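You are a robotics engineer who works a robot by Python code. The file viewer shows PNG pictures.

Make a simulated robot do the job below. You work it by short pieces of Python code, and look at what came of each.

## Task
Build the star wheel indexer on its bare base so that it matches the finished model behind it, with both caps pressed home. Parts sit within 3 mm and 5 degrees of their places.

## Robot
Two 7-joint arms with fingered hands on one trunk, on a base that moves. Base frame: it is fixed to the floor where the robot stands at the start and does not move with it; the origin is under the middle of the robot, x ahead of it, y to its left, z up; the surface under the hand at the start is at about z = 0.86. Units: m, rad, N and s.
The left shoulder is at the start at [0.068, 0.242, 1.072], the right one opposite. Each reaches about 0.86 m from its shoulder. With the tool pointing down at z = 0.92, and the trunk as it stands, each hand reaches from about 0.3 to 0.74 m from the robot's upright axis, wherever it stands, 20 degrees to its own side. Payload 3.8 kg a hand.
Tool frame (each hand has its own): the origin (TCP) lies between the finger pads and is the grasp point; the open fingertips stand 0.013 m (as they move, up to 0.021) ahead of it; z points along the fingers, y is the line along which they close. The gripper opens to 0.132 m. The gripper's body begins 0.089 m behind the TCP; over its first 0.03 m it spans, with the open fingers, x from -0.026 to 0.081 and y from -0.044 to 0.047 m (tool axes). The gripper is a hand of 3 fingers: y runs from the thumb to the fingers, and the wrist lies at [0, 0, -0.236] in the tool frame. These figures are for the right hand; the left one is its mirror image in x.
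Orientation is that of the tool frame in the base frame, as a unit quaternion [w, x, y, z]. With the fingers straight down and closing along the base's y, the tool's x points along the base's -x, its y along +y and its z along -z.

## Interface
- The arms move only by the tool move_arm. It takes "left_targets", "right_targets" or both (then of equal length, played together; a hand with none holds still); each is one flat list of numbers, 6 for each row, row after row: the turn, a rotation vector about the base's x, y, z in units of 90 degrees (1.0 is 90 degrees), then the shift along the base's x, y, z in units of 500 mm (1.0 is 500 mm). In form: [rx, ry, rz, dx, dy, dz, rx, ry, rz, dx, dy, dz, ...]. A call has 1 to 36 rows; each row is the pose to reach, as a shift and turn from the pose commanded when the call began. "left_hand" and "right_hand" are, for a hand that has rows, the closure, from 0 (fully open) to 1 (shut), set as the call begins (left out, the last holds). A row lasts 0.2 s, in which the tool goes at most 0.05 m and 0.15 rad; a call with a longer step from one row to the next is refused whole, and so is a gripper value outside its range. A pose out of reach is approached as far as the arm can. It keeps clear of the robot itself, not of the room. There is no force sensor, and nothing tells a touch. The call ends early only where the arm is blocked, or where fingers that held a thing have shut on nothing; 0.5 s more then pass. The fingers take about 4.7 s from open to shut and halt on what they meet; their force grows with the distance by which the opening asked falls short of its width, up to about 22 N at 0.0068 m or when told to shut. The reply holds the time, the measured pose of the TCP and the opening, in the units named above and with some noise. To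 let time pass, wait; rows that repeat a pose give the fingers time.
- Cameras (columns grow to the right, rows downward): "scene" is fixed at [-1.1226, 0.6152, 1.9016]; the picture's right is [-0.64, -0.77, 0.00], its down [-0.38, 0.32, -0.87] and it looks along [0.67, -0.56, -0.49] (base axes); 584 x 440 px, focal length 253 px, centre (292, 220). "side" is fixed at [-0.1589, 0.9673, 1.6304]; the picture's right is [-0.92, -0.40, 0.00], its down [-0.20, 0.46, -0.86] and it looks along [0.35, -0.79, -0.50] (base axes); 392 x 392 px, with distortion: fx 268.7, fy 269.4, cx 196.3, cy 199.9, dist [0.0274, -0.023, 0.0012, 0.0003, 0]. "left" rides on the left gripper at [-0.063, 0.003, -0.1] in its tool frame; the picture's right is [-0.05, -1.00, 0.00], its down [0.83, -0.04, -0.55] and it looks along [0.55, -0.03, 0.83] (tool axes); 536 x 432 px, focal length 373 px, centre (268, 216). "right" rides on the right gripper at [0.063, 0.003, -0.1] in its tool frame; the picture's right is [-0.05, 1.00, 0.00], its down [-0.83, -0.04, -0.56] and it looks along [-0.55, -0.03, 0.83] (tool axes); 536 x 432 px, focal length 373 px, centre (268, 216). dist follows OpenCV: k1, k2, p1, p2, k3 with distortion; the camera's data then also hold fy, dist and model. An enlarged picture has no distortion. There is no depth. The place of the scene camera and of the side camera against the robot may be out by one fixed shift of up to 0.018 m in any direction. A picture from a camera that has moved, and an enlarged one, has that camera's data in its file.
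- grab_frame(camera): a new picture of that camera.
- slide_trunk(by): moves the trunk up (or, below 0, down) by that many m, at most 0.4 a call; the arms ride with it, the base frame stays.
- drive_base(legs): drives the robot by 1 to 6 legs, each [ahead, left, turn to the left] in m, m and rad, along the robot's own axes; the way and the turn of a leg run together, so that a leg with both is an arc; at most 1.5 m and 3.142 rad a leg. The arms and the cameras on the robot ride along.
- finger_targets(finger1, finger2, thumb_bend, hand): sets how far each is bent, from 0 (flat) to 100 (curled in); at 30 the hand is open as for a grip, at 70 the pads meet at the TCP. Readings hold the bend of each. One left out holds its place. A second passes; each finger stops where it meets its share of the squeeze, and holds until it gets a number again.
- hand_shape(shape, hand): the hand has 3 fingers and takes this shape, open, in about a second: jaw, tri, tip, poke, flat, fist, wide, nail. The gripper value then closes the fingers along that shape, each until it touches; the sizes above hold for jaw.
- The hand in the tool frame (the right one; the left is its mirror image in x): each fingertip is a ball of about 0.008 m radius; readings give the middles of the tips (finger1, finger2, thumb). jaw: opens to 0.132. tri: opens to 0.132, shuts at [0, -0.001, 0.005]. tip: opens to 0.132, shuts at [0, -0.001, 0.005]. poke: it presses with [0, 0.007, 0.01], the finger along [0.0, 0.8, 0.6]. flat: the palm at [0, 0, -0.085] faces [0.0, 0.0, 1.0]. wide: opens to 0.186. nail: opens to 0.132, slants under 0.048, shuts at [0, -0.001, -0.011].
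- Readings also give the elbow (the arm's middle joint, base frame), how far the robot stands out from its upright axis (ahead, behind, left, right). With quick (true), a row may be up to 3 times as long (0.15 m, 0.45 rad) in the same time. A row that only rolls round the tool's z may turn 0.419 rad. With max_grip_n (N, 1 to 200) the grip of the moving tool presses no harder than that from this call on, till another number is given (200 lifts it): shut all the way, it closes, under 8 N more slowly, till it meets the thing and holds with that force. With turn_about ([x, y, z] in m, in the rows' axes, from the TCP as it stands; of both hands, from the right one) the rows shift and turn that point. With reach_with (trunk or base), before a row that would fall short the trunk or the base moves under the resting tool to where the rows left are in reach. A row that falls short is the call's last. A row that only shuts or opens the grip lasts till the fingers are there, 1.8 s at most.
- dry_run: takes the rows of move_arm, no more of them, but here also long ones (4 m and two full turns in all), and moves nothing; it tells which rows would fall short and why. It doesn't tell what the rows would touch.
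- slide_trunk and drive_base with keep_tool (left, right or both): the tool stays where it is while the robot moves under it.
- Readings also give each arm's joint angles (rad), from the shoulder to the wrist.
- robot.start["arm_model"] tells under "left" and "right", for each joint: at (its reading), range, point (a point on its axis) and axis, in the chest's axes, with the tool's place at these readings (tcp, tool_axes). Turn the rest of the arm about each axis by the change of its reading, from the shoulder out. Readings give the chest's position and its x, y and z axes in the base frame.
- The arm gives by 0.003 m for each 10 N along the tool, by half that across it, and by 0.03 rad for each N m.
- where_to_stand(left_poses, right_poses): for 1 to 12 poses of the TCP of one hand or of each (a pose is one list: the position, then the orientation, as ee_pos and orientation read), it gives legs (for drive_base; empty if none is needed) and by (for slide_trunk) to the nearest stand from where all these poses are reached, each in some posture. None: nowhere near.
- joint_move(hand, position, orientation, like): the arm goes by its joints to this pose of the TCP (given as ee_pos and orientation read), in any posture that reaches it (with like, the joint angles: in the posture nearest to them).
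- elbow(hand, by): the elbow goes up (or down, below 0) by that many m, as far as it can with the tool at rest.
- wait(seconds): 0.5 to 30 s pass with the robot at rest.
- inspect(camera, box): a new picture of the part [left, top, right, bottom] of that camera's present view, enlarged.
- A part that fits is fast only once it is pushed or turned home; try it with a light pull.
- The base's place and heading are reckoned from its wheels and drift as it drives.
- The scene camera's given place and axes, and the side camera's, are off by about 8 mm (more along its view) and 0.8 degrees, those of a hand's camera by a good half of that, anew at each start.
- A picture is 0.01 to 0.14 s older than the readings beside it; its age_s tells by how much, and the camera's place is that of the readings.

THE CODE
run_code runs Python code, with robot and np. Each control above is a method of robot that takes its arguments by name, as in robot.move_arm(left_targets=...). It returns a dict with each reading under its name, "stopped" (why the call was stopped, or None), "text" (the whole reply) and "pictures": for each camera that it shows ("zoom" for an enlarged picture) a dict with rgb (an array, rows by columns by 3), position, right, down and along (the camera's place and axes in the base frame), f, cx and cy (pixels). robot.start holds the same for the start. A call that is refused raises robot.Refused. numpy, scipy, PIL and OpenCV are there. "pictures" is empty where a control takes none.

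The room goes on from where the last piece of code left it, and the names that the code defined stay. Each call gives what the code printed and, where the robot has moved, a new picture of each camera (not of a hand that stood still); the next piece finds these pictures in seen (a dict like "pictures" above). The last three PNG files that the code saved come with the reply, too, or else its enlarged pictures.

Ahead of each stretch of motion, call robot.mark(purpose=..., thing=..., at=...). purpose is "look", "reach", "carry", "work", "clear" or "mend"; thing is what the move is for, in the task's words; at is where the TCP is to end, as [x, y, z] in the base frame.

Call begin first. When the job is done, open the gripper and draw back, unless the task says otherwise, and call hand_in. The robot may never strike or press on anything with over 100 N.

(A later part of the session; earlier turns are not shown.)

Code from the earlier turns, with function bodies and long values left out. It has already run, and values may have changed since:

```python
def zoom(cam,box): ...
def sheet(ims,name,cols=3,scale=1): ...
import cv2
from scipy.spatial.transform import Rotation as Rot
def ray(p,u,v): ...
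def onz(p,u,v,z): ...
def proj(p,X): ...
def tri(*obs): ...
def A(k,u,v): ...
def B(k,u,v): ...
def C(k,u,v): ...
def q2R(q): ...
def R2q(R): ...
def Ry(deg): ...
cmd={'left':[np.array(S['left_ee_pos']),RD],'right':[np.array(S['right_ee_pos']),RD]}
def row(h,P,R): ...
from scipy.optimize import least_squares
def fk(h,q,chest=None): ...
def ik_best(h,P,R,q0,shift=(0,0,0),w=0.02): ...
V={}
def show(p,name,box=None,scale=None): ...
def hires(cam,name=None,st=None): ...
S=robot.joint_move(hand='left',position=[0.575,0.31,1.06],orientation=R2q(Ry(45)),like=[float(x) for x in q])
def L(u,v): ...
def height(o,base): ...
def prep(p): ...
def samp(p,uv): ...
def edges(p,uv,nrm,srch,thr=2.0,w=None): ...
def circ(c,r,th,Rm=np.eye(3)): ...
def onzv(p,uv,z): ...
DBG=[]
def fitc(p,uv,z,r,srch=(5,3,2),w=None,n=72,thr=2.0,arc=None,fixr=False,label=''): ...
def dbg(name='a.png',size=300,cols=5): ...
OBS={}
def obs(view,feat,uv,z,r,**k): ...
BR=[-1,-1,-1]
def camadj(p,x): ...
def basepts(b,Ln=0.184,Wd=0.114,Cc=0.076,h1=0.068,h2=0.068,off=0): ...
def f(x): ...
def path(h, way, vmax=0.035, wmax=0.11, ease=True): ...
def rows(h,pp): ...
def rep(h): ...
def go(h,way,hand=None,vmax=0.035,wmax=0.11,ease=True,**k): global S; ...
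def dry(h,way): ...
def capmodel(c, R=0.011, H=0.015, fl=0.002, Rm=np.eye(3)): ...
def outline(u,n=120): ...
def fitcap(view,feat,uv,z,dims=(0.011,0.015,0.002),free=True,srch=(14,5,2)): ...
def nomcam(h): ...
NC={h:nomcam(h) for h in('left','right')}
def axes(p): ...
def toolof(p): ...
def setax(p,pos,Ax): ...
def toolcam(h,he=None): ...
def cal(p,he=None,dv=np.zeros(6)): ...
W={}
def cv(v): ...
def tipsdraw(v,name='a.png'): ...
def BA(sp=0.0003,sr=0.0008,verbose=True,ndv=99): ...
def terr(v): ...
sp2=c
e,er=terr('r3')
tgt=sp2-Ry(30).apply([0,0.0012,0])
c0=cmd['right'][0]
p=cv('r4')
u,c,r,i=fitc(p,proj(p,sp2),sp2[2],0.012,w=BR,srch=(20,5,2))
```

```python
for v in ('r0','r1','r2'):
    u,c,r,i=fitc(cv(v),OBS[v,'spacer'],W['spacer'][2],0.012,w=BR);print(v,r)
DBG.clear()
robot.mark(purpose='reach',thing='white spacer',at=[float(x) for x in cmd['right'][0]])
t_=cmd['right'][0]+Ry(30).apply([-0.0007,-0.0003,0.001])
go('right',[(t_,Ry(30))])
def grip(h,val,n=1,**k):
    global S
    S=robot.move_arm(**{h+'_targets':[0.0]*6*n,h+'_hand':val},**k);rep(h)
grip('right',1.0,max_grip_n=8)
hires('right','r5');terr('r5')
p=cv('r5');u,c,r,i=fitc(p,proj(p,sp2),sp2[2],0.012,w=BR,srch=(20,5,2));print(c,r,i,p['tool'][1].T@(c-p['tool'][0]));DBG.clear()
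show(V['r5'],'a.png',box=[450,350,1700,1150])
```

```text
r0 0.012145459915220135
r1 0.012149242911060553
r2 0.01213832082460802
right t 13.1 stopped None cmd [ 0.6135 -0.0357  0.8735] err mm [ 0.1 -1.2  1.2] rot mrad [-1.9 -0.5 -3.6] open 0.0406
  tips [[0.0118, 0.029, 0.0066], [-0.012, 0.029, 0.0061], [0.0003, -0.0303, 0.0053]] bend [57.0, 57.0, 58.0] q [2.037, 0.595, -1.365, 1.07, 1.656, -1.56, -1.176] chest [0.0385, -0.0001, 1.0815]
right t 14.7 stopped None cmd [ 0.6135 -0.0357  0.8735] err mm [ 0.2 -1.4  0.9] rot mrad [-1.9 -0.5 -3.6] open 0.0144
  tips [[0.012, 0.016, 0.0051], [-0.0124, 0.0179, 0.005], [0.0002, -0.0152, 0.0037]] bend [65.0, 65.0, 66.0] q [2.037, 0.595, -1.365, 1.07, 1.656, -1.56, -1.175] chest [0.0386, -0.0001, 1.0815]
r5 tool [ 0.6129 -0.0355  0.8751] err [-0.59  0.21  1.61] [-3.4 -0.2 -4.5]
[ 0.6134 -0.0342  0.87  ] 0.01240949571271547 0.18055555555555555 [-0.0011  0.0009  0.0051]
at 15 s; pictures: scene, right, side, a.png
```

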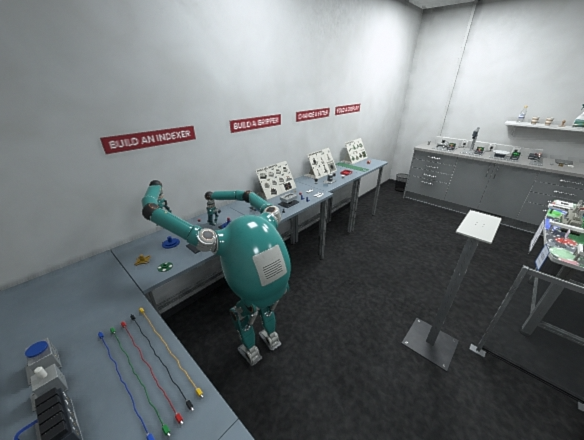

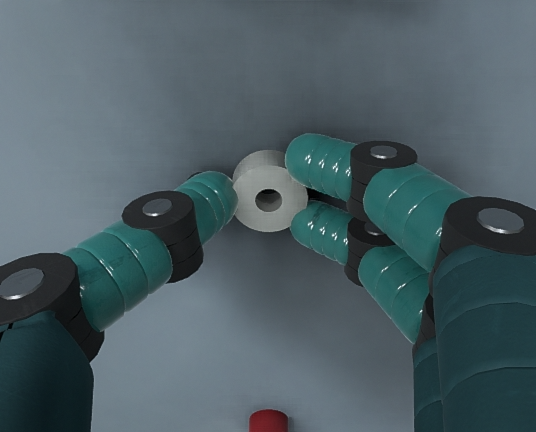

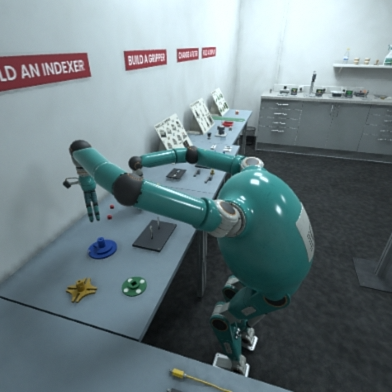

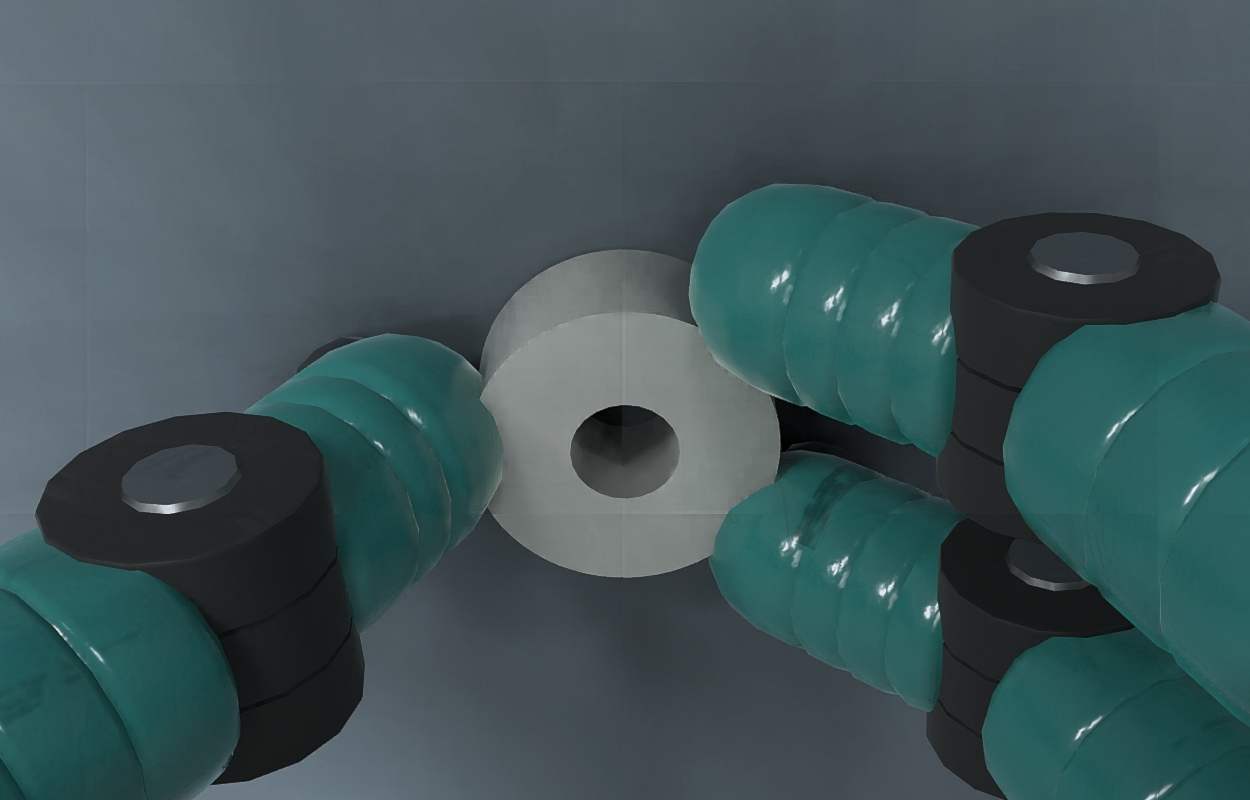

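```python
def ecirc(z,r,w=None,arc=(0,360),n=80,c=(0,0),thr=2.0):
    th=np.radians(np.linspace(arc[0],arc[1],n,endpoint=False))
    N=np.stack([np.cos(th),np.sin(th),0*th],-1)
    return dict(X=np.array([c[0],c[1],z])+r*N,T=np.stack([-np.sin(th),np.cos(th),0*th],-1),N=N,w=w,thr=thr)
def eseg(a,b,N,w=None,n=20,thr=2.0):
    a,b=np.array(a,float),np.array(b,float);t=np.linspace(0.06,0.94,n)[:,None]
    return dict(X=a+t*(b-a),T=np.tile((b-a)/np.linalg.norm(b-a),(n,1)),N=np.tile(N,(n,1)).astype(float),w=w,thr=thr)
def fitm(p,model,c,Rm,free=(0,1,2,3,4),srch=(20,8,3,2),name=None,prior=None,scale=None):
    c=np.array(c,float);free=list(free);x=np.zeros(6)
    pr=np.array([0.02,0.02,0.02,0.15,0.15,0.3]) if prior is None else np.array(prior)
    def T(x,X): return X@(Rot.from_rotvec(x[3:]).as_matrix()@Rm).T+c+x[:3]
    for s in srch:
        XS=[];E=[];NR=[]
        for m in model:
            u=proj(p,T(x,m['X']));t=proj(p,T(x,m['X']+1e-5*m['T']))-u;o=proj(p,T(x,m['X']+1e-5*m['N']))-u
            nr=np.stack([t[:,1],-t[:,0]],-1);nr/=np.linalg.norm(nr,axis=1)[:,None];nr*=np.sign((nr*o).sum(1))[:,None]
            e,ok,b=edges(p,u,nr,s,m['thr'],m['w']);XS.append(m['X'][ok]);E.append(e[ok]);NR.append(nr[ok])
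        ns=np.cumsum([0]+[len(a) for a in XS]);XS,E,NR=np.vstack(XS),np.vstack(E),np.vstack(NR)
        def f(y):
            xx=x.copy();xx[free]=y
            return np.r_[((proj(p,T(xx,XS))-E)*NR).sum(1),y/pr[free]]
        y=least_squares(f,x[free],loss='soft_l1',f_scale=max(0.5,s/8),x_scale=1e-3).x
        sol=least_squares(f,y,loss='cauchy',f_scale=max(0.4,s/10),x_scale=1e-3);x[free]=sol.x
    res=sol.fun[:len(XS)];inl=np.abs(res)<0.9
    R2=Rot.from_rotvec(x[3:]).as_matrix()@Rm
    print('fit',c+x[:3],'axis',R2[:,2].round(3),'yaw %.2f'%np.degrees(np.arctan2(R2[1,0],R2[0,0])),'inl',inl.sum(),'/',len(res),[int(inl[a:b].sum()) for a,b in zip(ns[:-1],ns[1:])])
    if name:
        im=p['rgb'].copy();U=proj(p,T(x,np.vstack([m['X'] for m in model])))
        for q_ in U-0.5: cv2.circle(im,(int(q_[0]*16),int(q_[1]*16)),16,(255,0,255),-1,cv2.LINE_AA,4)
        for q_ in E[inl]-0.5: cv2.circle(im,(int(q_[0]*16),int(q_[1]*16)),20,(0,255,0),-1,cv2.LINE_AA,4)
        lo=np.maximum(U.min(0)-90,0);hi=np.minimum(U.max(0)+90,im.shape[1::-1])
        show(im,name,box=[*lo,*hi],scale=scale or min(2,900/max(hi-lo)))
    return c+x[:3],R2
def tv(v):
    # the view in a tool frame turned so that z is up: (-x,y,-z) of the tool
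    p=V[v];prep(p);tc=toolcam(p['cam']);M=np.diag([-1.,1,-1])
    return setax(p,M@tc['position'],M@axes(tc))
MSP=[ecirc(0,0.012145),ecirc(0,0.0042,w=[1,1,1]),ecirc(-0.0108,0.012145,arc=(100,260),n=40,w=BR)]
fitm(tv('r4'),MSP,[0.001,0.001,-0.005],np.eye(3))
fitm(tv('r5'),MSP,[0.001,0.002,-0.004],np.eye(3))
robot.mark(purpose='carry',thing='white spacer',at=[0.413,0.109,0.965])
go('right',[(cmd['right'][0]+[0,0,0.03],Ry(30))],vmax=0.01)
hires('right','r6');terr('r6')
hc,hR=fitm(tv('r6'),MSP,[0.001,0.002,-0.004],np.eye(3),name='a.png')
```

```text
fit [ 0.0005  0.0008 -0.0043] axis [ 0.005 -0.007  1.   ] yaw 0.00 inl 178 / 200 [76, 63, 39]
fit [-0.      0.0028 -0.003 ] axis [0.012 0.008 1.   ] yaw -0.00 inl 129 / 167 [43, 58, 28]
right t 16.1 stopped None cmd [ 0.6135 -0.0357  0.9035] err mm [ 0.  -1.4 -0.3] rot mrad [-1.4 -2.4 -6. ] open 0.0144
  tips [[0.012, 0.016, 0.0051], [-0.0124, 0.0179, 0.005], [0.0002, -0.0152, 0.0037]] bend [65.0, 65.0, 66.0] q [2.075, 0.599, -1.34, 1.052, 1.67, -1.609, -1.183] chest [0.0387, -0.0001, 1.0815]
r6 tool [ 0.6144 -0.0368  0.904 ] err [ 0.9  -1.12  0.45] [-4.4 -1.4 -3.3]
fit [-0.      0.0029 -0.0028] axis [0.017 0.012 1.   ] yaw -0.01 inl 131 / 165 [43, 62, 26]
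at 16 s; pictures: scene, right, side, a.png
```

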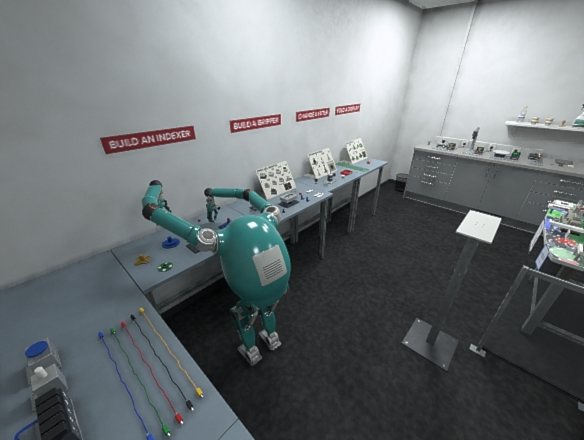

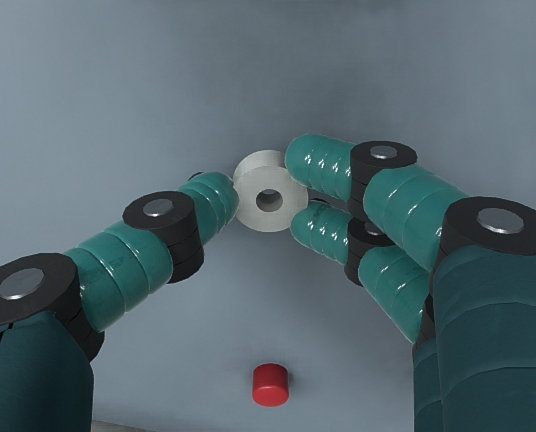

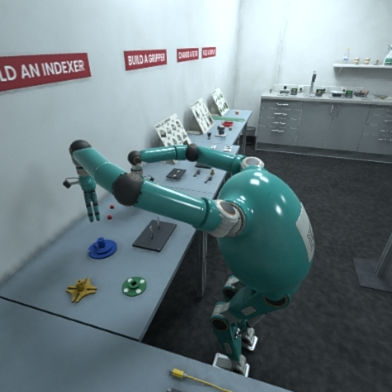

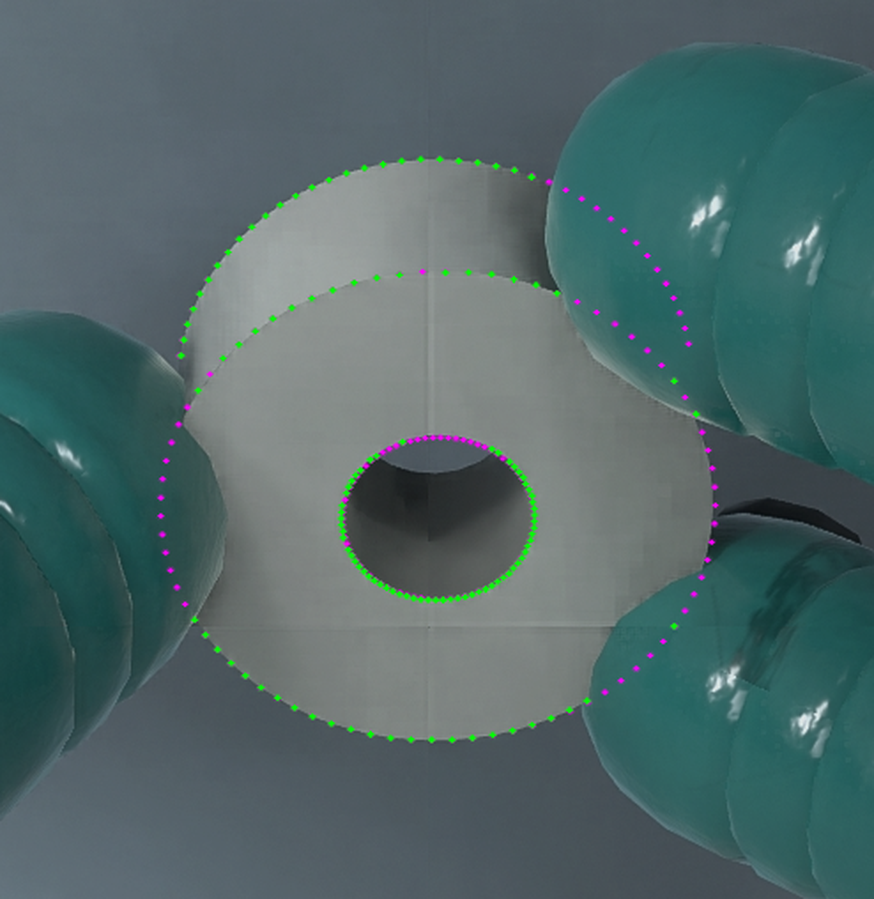

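```python
hov=np.array([W['t2'][0],W['t2'][1],0.988])-Rot.from_euler('z',70,degrees=True).apply([hc[0],hc[1],0])
go('right',[([0.595,-0.02,0.945],Ry(34)),([0.54,0.02,0.982],Ry(46)),(hov,Ry(70))],vmax=0.03)
hires('right','r7');hires('left','l1c')
hc,hR=fitm(tv('r7'),MSP,hc,np.eye(3))
def auto(v,feats,sr=(12,4,2)):
    p=cv(v)
    for k in feats:
        u=proj(p,W[k])
        if not(20<u[0]<p['rgb'].shape[1]-20 and 20<u[1]<p['rgb'].shape[0]-20): print(k,'out');continue
        tip=k in('t1','t2')
        try: u2,c,r,inl=fitc(p,u,W[k][2],0.0024 if tip else 0.0037,srch=sr,w=None if tip else BR,thr=1.0 if tip else 2,label=v+k,fixr=tip)
        except Exception as ex: print(k,'fail');continue
        good=inl>0.55 and (tip or abs(r-0.0037)<0.0003)
        print(v,k,'d mm',((c-W[k])*1000).round(2),'r %.2f inl %.2f'%(r*1000,inl),'' if good else 'REJECT')
        if good: OBS[v,k]=u2
auto('r7',['sFL','sNL','t1','t2']);auto('l1c',['sFL','sNL','sFR','m1','m2','t1','t2'],sr=(5,3,2))
dbg('a.png',size=200,cols=6)
show(V['r7'],'b.png',scale=0.6);show(V['l1c'],'c.png',box=[700,1100,1700,1728])
```

```text
right t 18.9 stopped None cmd [0.4161 0.1077 0.988 ] err mm [-0.6 -0.7  1.1] rot mrad [ 0.   0.  -1.9] open 0.0144
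  tips [[0.012, 0.016, 0.0051], [-0.0124, 0.0179, 0.005], [0.0002, -0.0152, 0.0037]] bend [65.0, 65.0, 66.0] q [2.267, 0.443, -1.208, 1.51, 1.819, -1.703, -1.196] chest [0.0387, -0.0001, 1.0814]
fit [-0.      0.003  -0.0027] axis [0.018 0.015 1.   ] yaw -0.01 inl 134 / 164 [45, 62, 27]
r7 sFL d mm [-0.11 -1.53  0.  ] r 3.88 inl 0.90 
r7 sNL d mm [0.57 2.21 0.  ] r 5.03 inl 0.21 REJECT
r7 t1 d mm [-0.57 -0.72  0.  ] r 2.40 inl 0.28 REJECT
r7 t2 d mm [-0.11 -1.59  0.  ] r 2.40 inl 0.97 
l1c sFL d mm [0.51 0.33 0.  ] r 3.89 inl 1.00 
l1c sNL d mm [0.56 0.24 0.  ] r 3.86 inl 0.92 
l1c sFR d mm [0.39 0.73 0.  ] r 3.81 inl 1.00 
l1c m1 d mm [0.28 1.16 0.  ] r 3.81 inl 1.00 
l1c m2 d mm [0.68 0.87 0.  ] r 3.69 inl 1.00 
l1c t1 d mm [0.65 0.42 0.  ] r 2.40 inl 0.96 
l1c t2 d mm [0.69 0.77 0.  ] r 2.40 inl 0.82
at 19 s; pictures: scene, right, side, a.png, b.png, c.png
```

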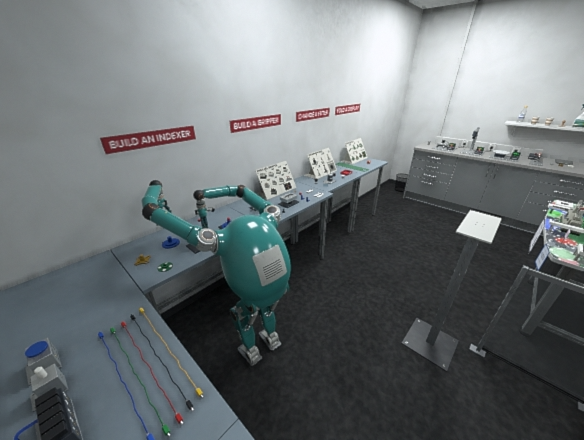

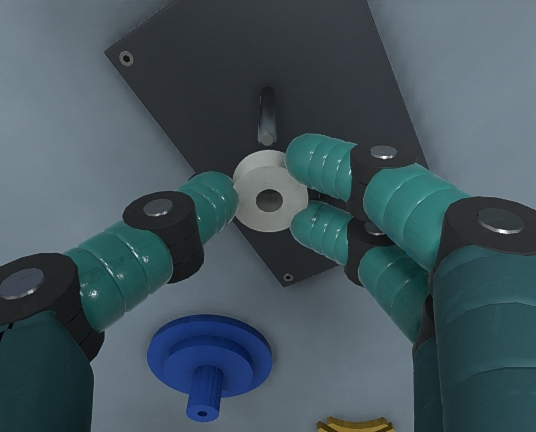

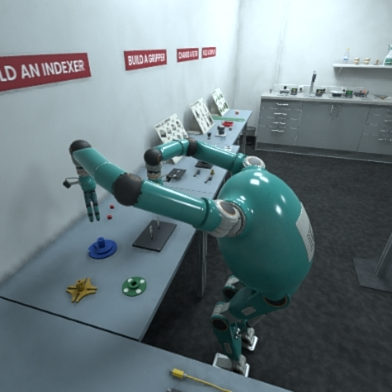

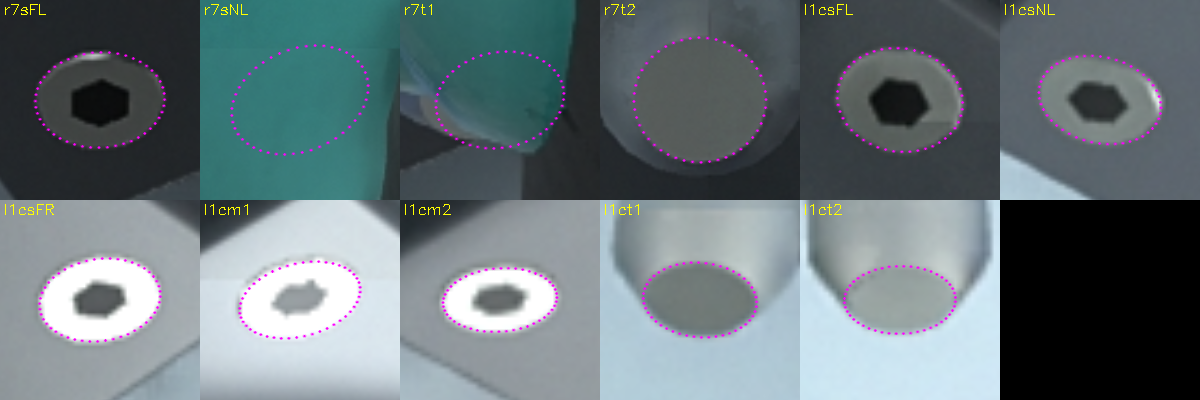

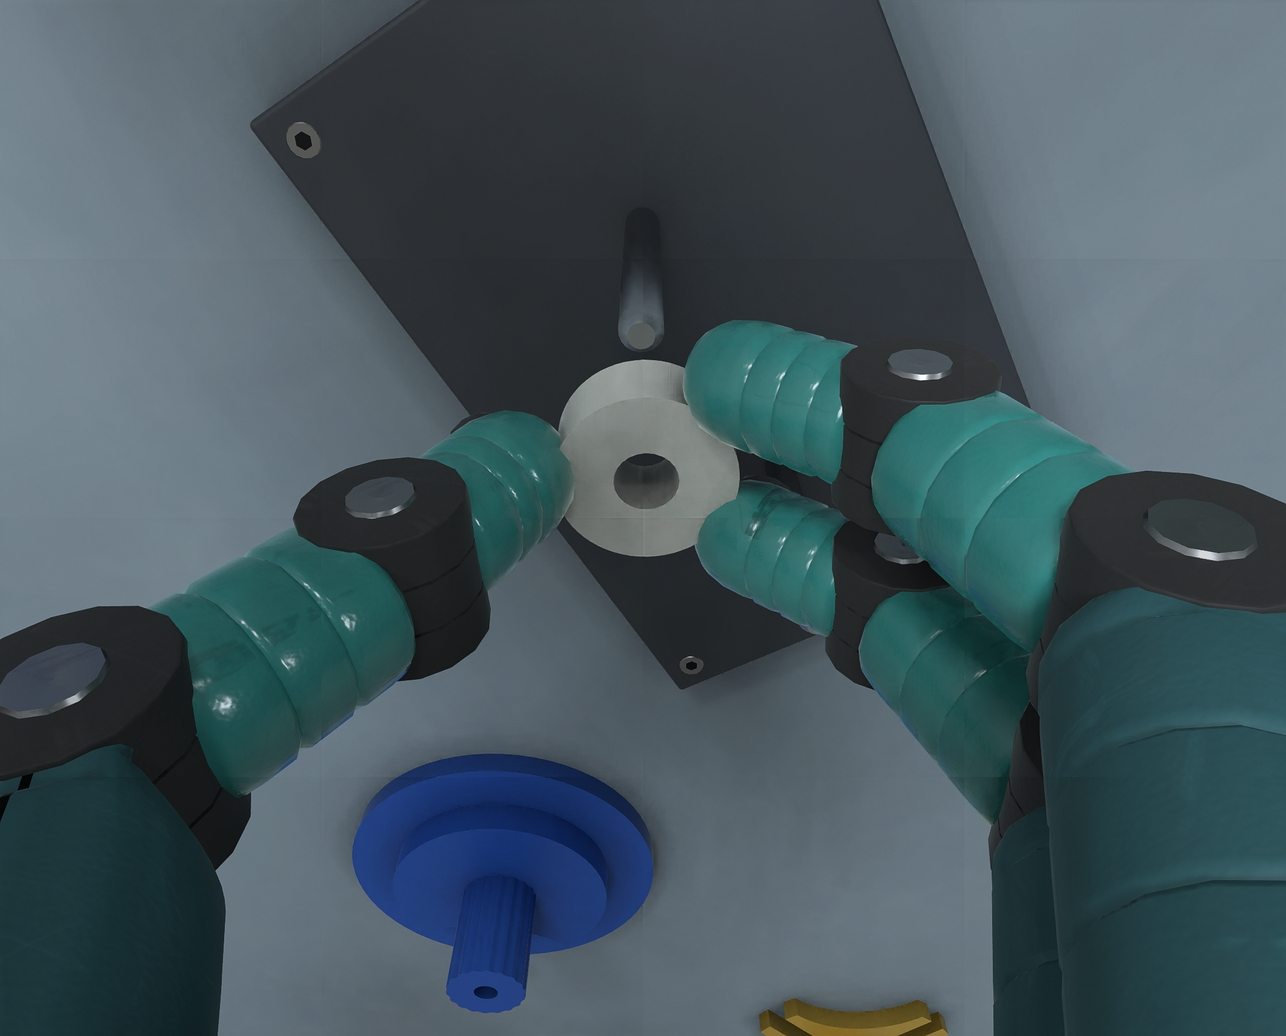

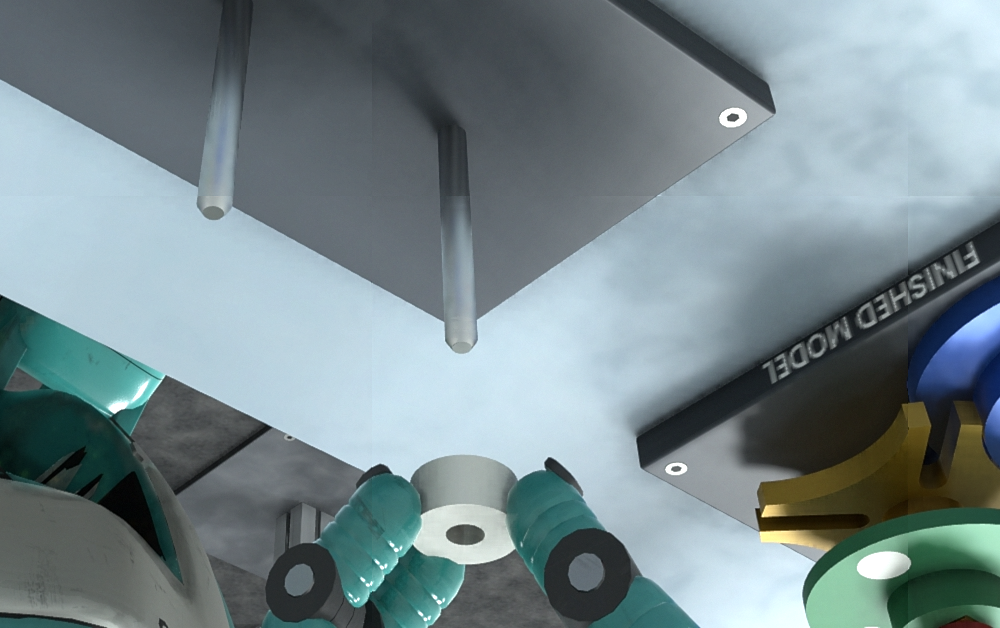

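```python
def toolof(p):
    if 'tool0' not in p:
        h=p['cam'];nc=NC[h];Rm=Rot.from_matrix(axes(p)@axes(nc).T)
        R2=Rot.concatenate([Rm,q2R(p['st'][h+'_orientation'])]).mean(weights=[0.65,0.35]).as_matrix()
        P=0.55*(p['position']-Rm.as_matrix()@nc['position'])+0.45*np.array(p['st'][h+'_ee_pos'])
        p['tool0']=(P,R2)
    return p['tool0']
auto('r7',['sFR'])
obs('r7','drvtop',(486/.6,992/.6),0.915,0.0042,w=[1,1,1])
obs('l1c','drvtop',OBS['l1','drvtop'],0.915,0.0042,w=[1,1,1])
OBS['r7','sp7']=proj(tv('r7'),hc)
obs('l1c','sp7',(700+465,1100+534),0.985,0.0042,w=[1,1,1])
BA(sp=0.0004,sr=0.001)
print('spacer - post',(W['sp7']-W['t2'])*1000)
P,Rm=cv('r7')['tool'];print('by hand',(P+Rm@np.diag([-1.,1,-1])@hc-W['t2'])*1000)
terr('r7');dbg(size=200)
```

```text
r7 sFR d mm [ 0.08 -1.8   0.  ] r 3.75 inl 0.82 
r7 drvtop [ 810.  1655.5] [0.5713 0.3246 0.915 ] r 4.34 inl 1.00
l1c drvtop [998.1 323.3] [0.5696 0.32   0.915 ] r 4.25 inl 1.00
l1c sp7 [1165.2 1634.8] [0.4204 0.1076 0.985 ] r 4.16 inl 1.00
left [ 2.5  0.   2.7 -8.   7.5 12.8] +- [0.5 0.7 0.7 0.8 1.  2.1]
right [-3.1  2.9  6.   4.2 -2.2  1.5] +- [0.4 0.4 0.6 1.  0.9 2. ]
side [ 0.3  3.  -8.6 -0.9  3.4  8. ] +- [2.9 2.2 2.6 1.6 1.9 2.3]
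par [ 0.4095  0.1452  0.8715  1.6874  0.1826  0.1123  0.0752  0.0671  0.4589 -0.1128  0.1141] [96.6799  6.5353]
t1 [0.4051 0.1825 0.9386]
t2 [0.4139 0.1078 0.9386]
capA [0.7487 0.0339 0.8747]
capB [0.6952 0.1182 0.8747]
drvtop [0.565  0.3196 0.9157]
sp7 [0.4135 0.1091 0.9847]
spacer [0.6171 0.0318 0.8697]
r0 [ 0.07 -0.2   0.28 -0.48 -0.25  0.08]
l1 [-0.35  0.17 -0.1   0.58  0.43  0.27]
r1 [ 0.09  0.25 -0.31  0.07  0.61 -0.39]
r2 [-0.08 -0.44  0.01 -0.48 -0.22  0.6 ]
r3 [ 0.13 -0.21  0.19 -0.12 -0.23 -0.09]
r7 [ 0.2   0.49 -0.5   0.51  0.66 -0.3 ]
l1c [-0.09 -0.05  0.42 -0.44 -0.15 -0.36]
px rms 0.15 []
spacer - post [-0.4004  1.2652 46.1622]
by hand [-0.9415  0.756  46.9527]
r7 tool [0.4157 0.1076 0.9883] err [-0.38 -0.09  0.25] [ 0.6  1.6 -3.1]
at 19 s; pictures: a.png
```

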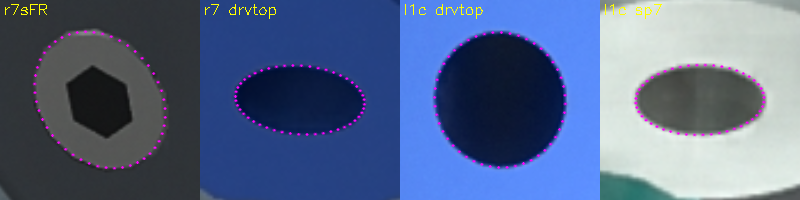

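```python
M_=np.diag([-1.,1,-1])
def level(axis):
    # the turn that makes this axis upright
    return Rot.from_rotvec(np.cross(axis,[0,0,1.]))
Rt=level(Rm@M_@hR[:,2])*cmd['right'][1]
d=W['sp7']-W['t2']
robot.mark(purpose='carry',thing='white spacer',at=[0.4165,0.1065,0.886])
go('right',[(cmd['right'][0]-d+[0,0,0.013],Rt)],vmax=0.014)
hires('right','r8');hires('left','l1d')
hc,hR=fitm(tv('r8'),MSP,hc,np.eye(3))
auto('r8',['sFL','sFR']);auto('l1d',['sFL','sNL','sFR','m1','m2','t1'],sr=(5,3,2))
OBS['r8','sp8']=proj(tv('r8'),hc)
obs('l1d','sp8',proj(cv('l1d'),W['t2']+[0,0,0.013]),0.952,0.0042,w=[1,1,1],srch=(8,3,2))
BA(sp=0.0004,sr=0.001,verbose=False)
print('spacer - post',(W['sp8']-W['t2'])*1000);terr('r8');dbg(size=150,cols=9)
show(V['l1d'],'c.png',box=[700,1100,1700,1728])
```

```text
right t 20.2 stopped None cmd [0.4165 0.1064 0.9548] err mm [-0.2 -1.5  0.5] rot mrad [-3.   1.8 -1.9] open 0.0145
  tips [[0.012, 0.016, 0.0051], [-0.0119, 0.0165, 0.005], [-0.0003, -0.0158, 0.0033]] bend [65.0, 65.0, 66.0] q [2.217, 0.459, -1.248, 1.564, 1.787, -1.632, -1.183] chest [0.0387, -0.0001, 1.0812]
fit [ 0.0005  0.0025 -0.0033] axis [0.008 0.013 1.   ] yaw -0.00 inl 131 / 167 [43, 61, 27]
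r8 sFL d mm [-0.51 -1.88  0.  ] r 3.85 inl 0.90 
r8 sFR d mm [-0.73 -0.57  0.  ] r 3.65 inl 0.79 
l1d sFL d mm [0.62 0.15 0.  ] r 3.83 inl 1.00 
l1d sNL d mm [ 0.74 -0.    0.  ] r 3.88 inl 0.94 
l1d sFR d mm [0.68 0.47 0.  ] r 3.79 inl 1.00 
l1d m1 d mm [0.66 0.67 0.  ] r 3.84 inl 1.00 
l1d m2 d mm [1.02 0.62 0.  ] r 3.74 inl 0.60 
l1d t1 d mm [0.81 0.21 0.  ] r 2.40 inl 0.96 
l1d sp8 [1165.6 1503.5] [0.4199 0.1044 0.952 ] r 4.14 inl 1.00
spacer - post [-0.2786 -0.7815 14.353 ]
r8 tool [0.4157 0.1054 0.956 ] err [-0.77 -1.04  1.21] [-4.4  2.6 -1.5]
at 20 s; pictures: scene, right, side, a.png, c.png
```

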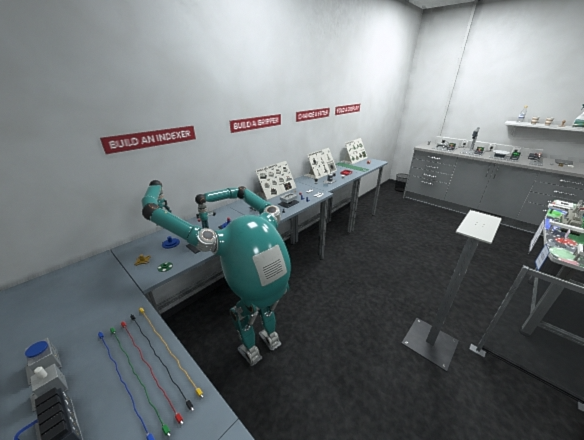

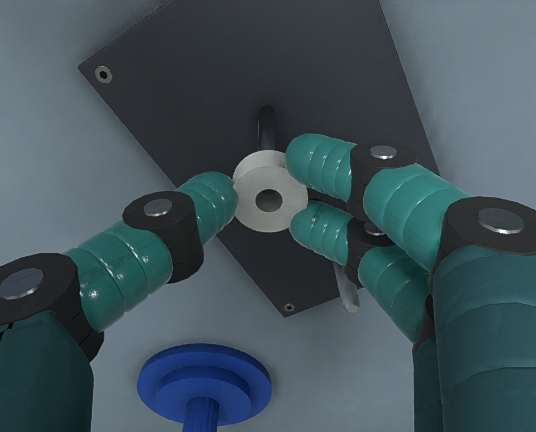

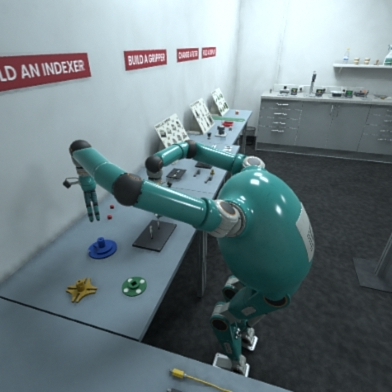

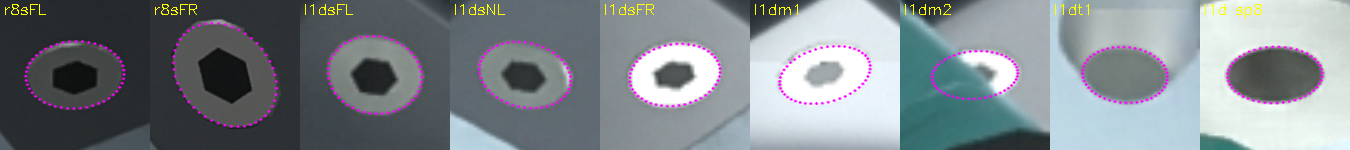

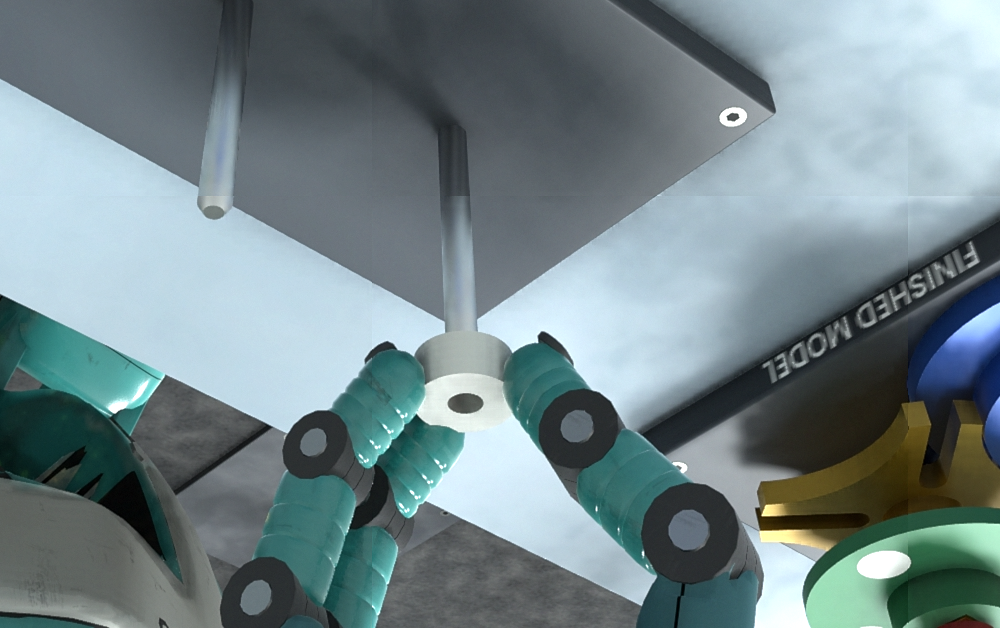

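```python
del OBS['l1d','m2']
c0=cmd['right'][0].copy();Rt=cmd['right'][1]
go('right',[(c0+[0.00025,0.0006,-0.003],Rt),(c0+[0.00025,0.0006,-0.019],Rt)],vmax=0.005)
hires('right','r9');terr('r9')
hc,hR=fitm(tv('r9'),MSP,hc,np.eye(3),name='a.png')
```

```text
right t 21.5 stopped None cmd [0.4168 0.107  0.9358] err mm [-1.2 -1.7  0.8] rot mrad [-3.   1.8 -0.7] open 0.0148
  tips [[0.012, 0.016, 0.0051], [-0.0119, 0.0165, 0.005], [-0.0003, -0.0158, 0.0033]] bend [65.0, 65.0, 66.0] q [2.187, 0.452, -1.264, 1.58, 1.756, -1.609, -1.176] chest [0.0387, -0.0001, 1.0812]
r9 tool [0.4151 0.1062 0.9363] err [-1.67 -0.81  0.5 ] [-3.8  2.3 -2.1]
fit [ 0.0006  0.0022 -0.0034] axis [0.004 0.012 1.   ] yaw -0.00 inl 99 / 129 [43, 29, 27]
at 22 s; pictures: scene, right, side, a.png
```

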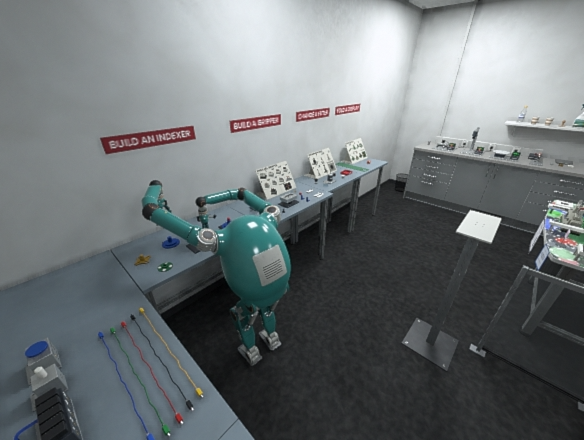

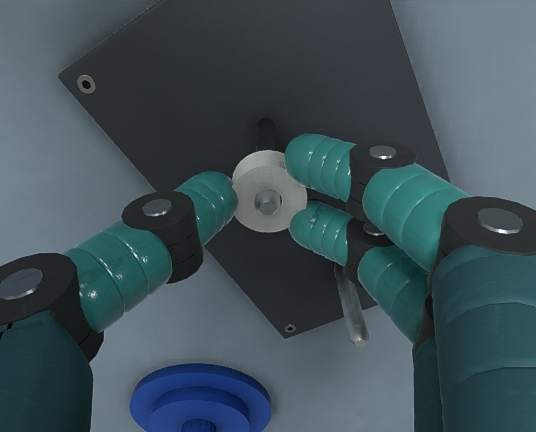

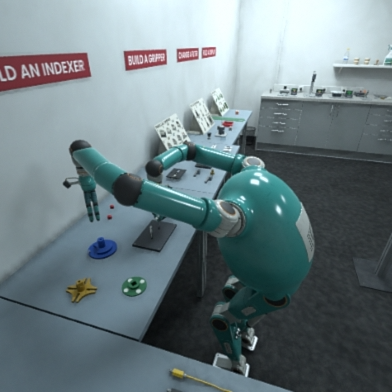

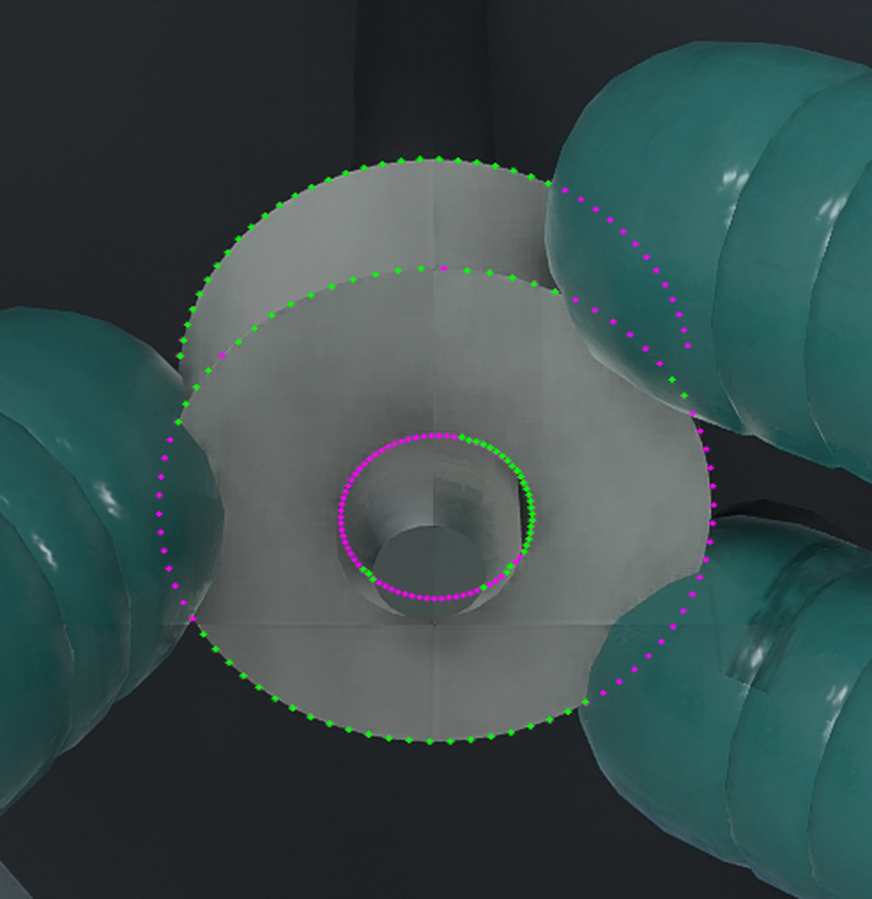

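```python
c0=cmd['right'][0].copy()
go('right',[(c0+[0.0004,0,-0.0505],Rt)],vmax=0.011)
hires('right','r10');terr('r10')
hc,hR=fitm(tv('r10'),MSP,hc,np.eye(3))
OBSP=(np.array([0.43,-0.075,1.01]),Rot.from_euler('x',25,degrees=True)*Ry(90))
robot.mark(purpose='clear',thing='white spacer',at=[0.43,-0.075,1.01])
grip('right',0.66)
c0=cmd['right'][0].copy()
go('right',[(c0+[0,0,0.085],Ry(70)),(c0+[0,-0.015,0.11],Ry(72)),OBSP],hand=0.2,vmax=0.03)
hires('right','r11');terr('r11')
auto('r11',['sFL','sNL','sFR','sNR','t1','t2'])
dbg(size=150,cols=9);show(V['r11'],'b.png',scale=0.6)
```

```text
right t 23.1 stopped None cmd [0.4172 0.107  0.8853] err mm [0.3 0.4 1.3] rot mrad [-8.6  2.8 -1.9] open 0.0148
  tips [[0.012, 0.016, 0.0051], [-0.0119, 0.0165, 0.005], [-0.0003, -0.0158, 0.0033]] bend [65.0, 65.0, 66.0] q [2.107, 0.429, -1.314, 1.6, 1.672, -1.548, -1.164] chest [0.0385, -0.0003, 1.0813]
r10 tool [0.4164 0.1074 0.8871] err [-0.78  0.34  1.74] [-6.6  1.8 -2. ]
fit [ 0.0004  0.0022 -0.0033] axis [ 0.022 -0.     1.   ] yaw 0.00 inl 67 / 90 [32, 8, 27]
right t 24.6 stopped None cmd [0.4172 0.107  0.8853] err mm [1.  1.  0.7] rot mrad [-3.   1.8 -1.9] open 0.05
  tips [[0.0117, 0.0305, 0.0044], [-0.012, 0.0304, 0.0051], [0.0004, -0.037, 0.0032]] bend [57.0, 57.0, 53.0] q [2.105, 0.429, -1.314, 1.599, 1.672, -1.548, -1.166] chest [0.0387, -0.0001, 1.0813]
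right t 27.5 stopped None cmd [ 0.43  -0.075  1.01 ] err mm [-0.6 -1.8  1.4] rot mrad [ 0.1 -0.   0. ] open 0.106
  tips [[0.0123, 0.0614, 0.0056], [-0.0115, 0.0602, 0.0052], [-0.0005, -0.0601, 0.0041]] bend [38.0, 38.0, 38.0] q [1.829, 1.201, -0.85, 2.04, 1.941, -1.452, -1.815] chest [0.0395, -0.0003, 1.0845]
r11 tool [ 0.429  -0.0758  1.0114] err [-0.97 -0.84  1.39] [-0.  -0.7  0.3]
r11 sFL d mm [-1.23  3.07  0.  ] r 3.84 inl 0.90 
r11 sNL d mm [-1.63  3.07  0.  ] r 3.91 inl 0.97 
r11 sFR d mm [-0.85  2.28  0.  ] r 3.93 inl 0.86 
r11 sNR d mm [-1.35  2.24  0.  ] r 3.91 inl 0.79 
r11 t1 d mm [ 0.28 -0.55  0.  ] r 2.40 inl 0.53 REJECT
r11 t2 d mm [ 0.58 -1.3   0.  ] r 2.40 inl 0.49 REJECT
at 28 s; pictures: scene, right, side, a.png, b.png
```

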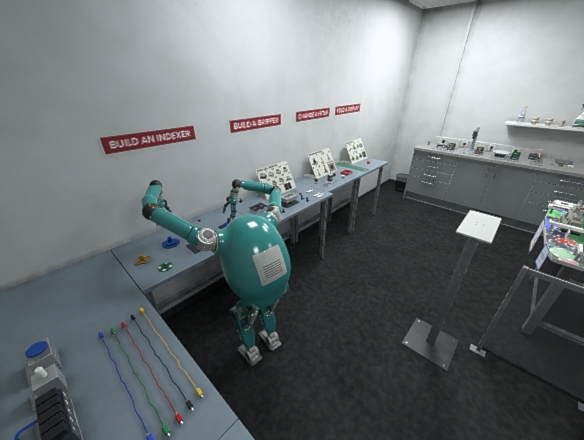

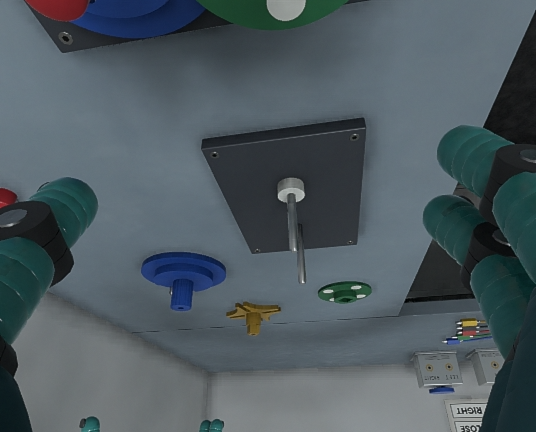

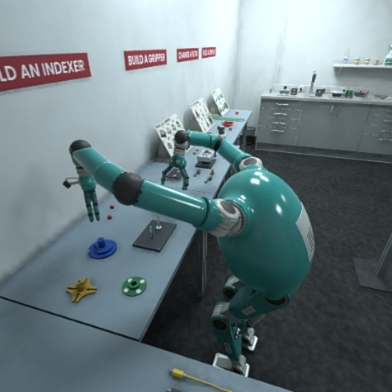

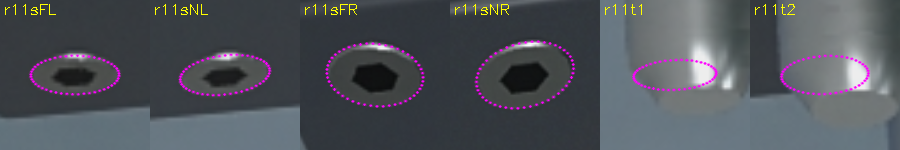

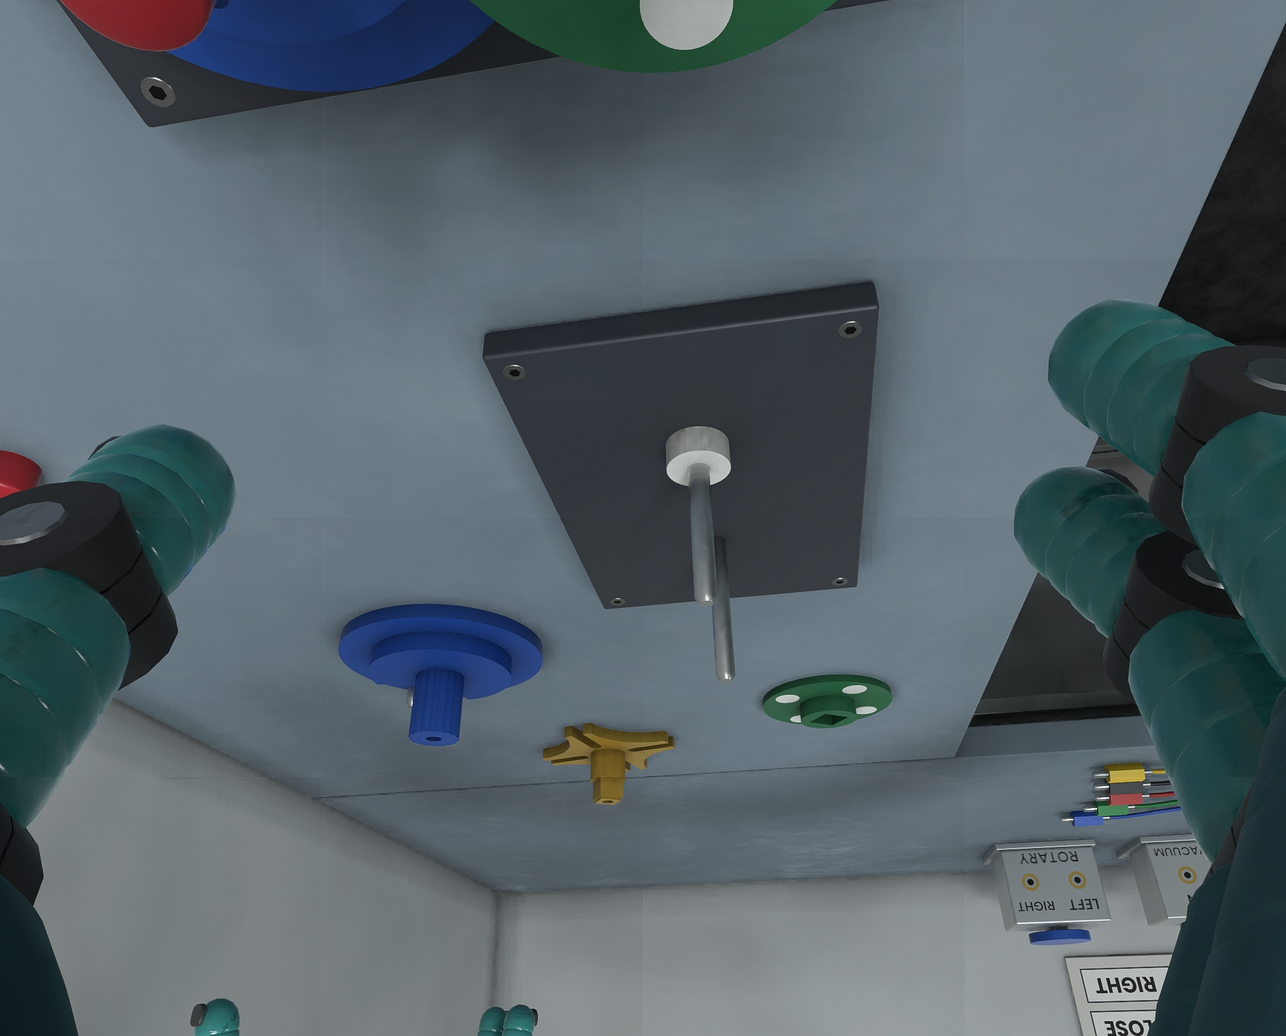

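```python
def hexc(p,u,z):
    c=onz(p,u[0],u[1],z);g=np.arange(-0.0028,0.00281,0.00005);gx,gy=np.meshgrid(g,g);rr=np.hypot(gx,gy)
    for it in range(3):
        I=samp(p,proj(p,c+np.stack([gx,gy,0*gx],-1))).mean(-1)
        lo=np.median(I[rr<0.0008]);hi=np.median(I[(rr>0.0023)&(rr<0.0028)])
        wt=np.clip(((hi-I)/max(hi-lo,1)-0.25)*2,0,1)*(rr<0.0026)
        c=c+[(wt*gx).sum()/wt.sum(),(wt*gy).sum()/wt.sum(),0]
    return proj(p,c)
SCR=['sFL','sNL','sFR','sNR','m1','m2','m3','m4']
for (v,k) in list(OBS):
    if k in SCR: OBS[v,k]=hexc(cv(v),OBS[v,k],W[k][2])
_auto=auto
def auto(v,feats,sr=(12,4,2)):
    _auto(v,feats,sr)
    for k in feats:
        if k in SCR and (v,k) in OBS: OBS[v,k]=hexc(cv(v),OBS[v,k],W[k][2])
auto('r11',['m1'])
BA(sp=0.0004,sr=0.001,verbose=False);DBG.clear()
auto('r11',['t1','t2'],sr=(2,1.5))
obs('r11','drvtop',proj(cv('r11'),W['drvtop']),0.915,0.0042,w=[1,1,1],srch=(2,1.5))
BA(sp=0.0004,sr=0.001,ndv=4)
dt=W['drvtop'];zt=W['spacer'][2]-0.0108;print('table',zt)
p=cv('l1')
for nm,z,r,arc,w_ in (('disc',zt+0.008,0.060,(100,350),[1,1,-1]),('lock',zt+0.020,0.041,(125,350),None)):
    u,c,rr,i=fitc(p,proj(p,[dt[0],dt[1],z]),z,r,srch=(14,5,2),arc=arc,w=w_,label=nm,n=150);print(nm,c,rr,i,height((p,*u),dt))
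    p2=cv('r7');u2,c2,r2,i2=fitc(p2,proj(p2,[dt[0],dt[1],z]),z,rr,srch=(7,3,2),label=nm,n=150);print(c2,r2,i2,tri((p,*u),(p2,*u2)))
for uv in((566,85),(802,38),(690,95)): print(onz(p,uv[0]/.7,uv[1]/.7,zt+0.020)-dt)
dbg(size=400,cols=4)
```

```text
r11 m1 d mm [-0.55  1.89  0.  ] r 3.84 inl 0.79 
r11 t1 d mm [-0.08  0.12  0.  ] r 2.40 inl 0.93 
r11 t2 d mm [0.03 0.17 0.  ] r 2.40 inl 0.96 
r11 drvtop [ 723.3 1232.7] [0.567  0.3264 0.915 ] r 4.17 inl 1.00
left [ 2.6  0.1  2.4 -7.1  8.  13.5] +- [0.5 0.6 0.6 0.7 0.9 1.4]
right [-2.8  2.9  5.4  5.2 -2.2  2. ] +- [0.3 0.3 0.5 0.7 0.7 1.4]
side [ 0.5  2.5 -9.2 -0.9  2.4  7.5] +- [2.5 2.  2.5 1.6 1.9 1.8]
par [ 0.4094  0.145   0.8721  1.6868  0.1825  0.1123  0.0752  0.0669  0.4587 -0.1129  0.1137] [96.6485  6.512 ]
t1 [0.405  0.1823 0.939 ]
t2 [0.4137 0.1077 0.939 ]
capA [0.7483 0.0336 0.8753]
capB [0.6948 0.1177 0.8753]
drvtop [0.5649 0.3193 0.916 ]
sp7 [0.4133 0.109  0.9852]
sp8 [0.4134 0.1069 0.9534]
spacer [0.6168 0.0315 0.8704]
l1c [-0.1  -0.11  0.32 -0.43 -0.38 -0.05]
r8 [-0.03  0.66  0.97  0.22 -0.4   0.75]
l1d [-0.15  0.02  0.32 -0.34  0.25 -0.54]
r11 [ 0.31 -0.56 -0.44  0.1  -0.76 -0.97]
px rms 0.11 []
table 0.8596050086281345
disc [0.5648 0.3193 0.8676] 0.059247491070469 1.0 [0.5649 0.3193 0.8677]
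[0.5651 0.3196 0.8676] 0.059253104284367454 0.9 (array([0.5649, 0.3193, 0.8679]), [0.0, 0.0])
lock [0.565  0.3194 0.8796] 0.0410114964173429 0.9933333333333333 [0.5649 0.3193 0.8788]
[0.5643 0.3184 0.8796] 0.04097762513447614 0.66 (array([0.5649, 0.3193, 0.8789]), [0.0, 0.0])
[-0.0083  0.0404 -0.0364]
[ 0.0402  0.0091 -0.0364]
[ 0.0122  0.0184 -0.0364]
at 28 s; pictures: a.png
```

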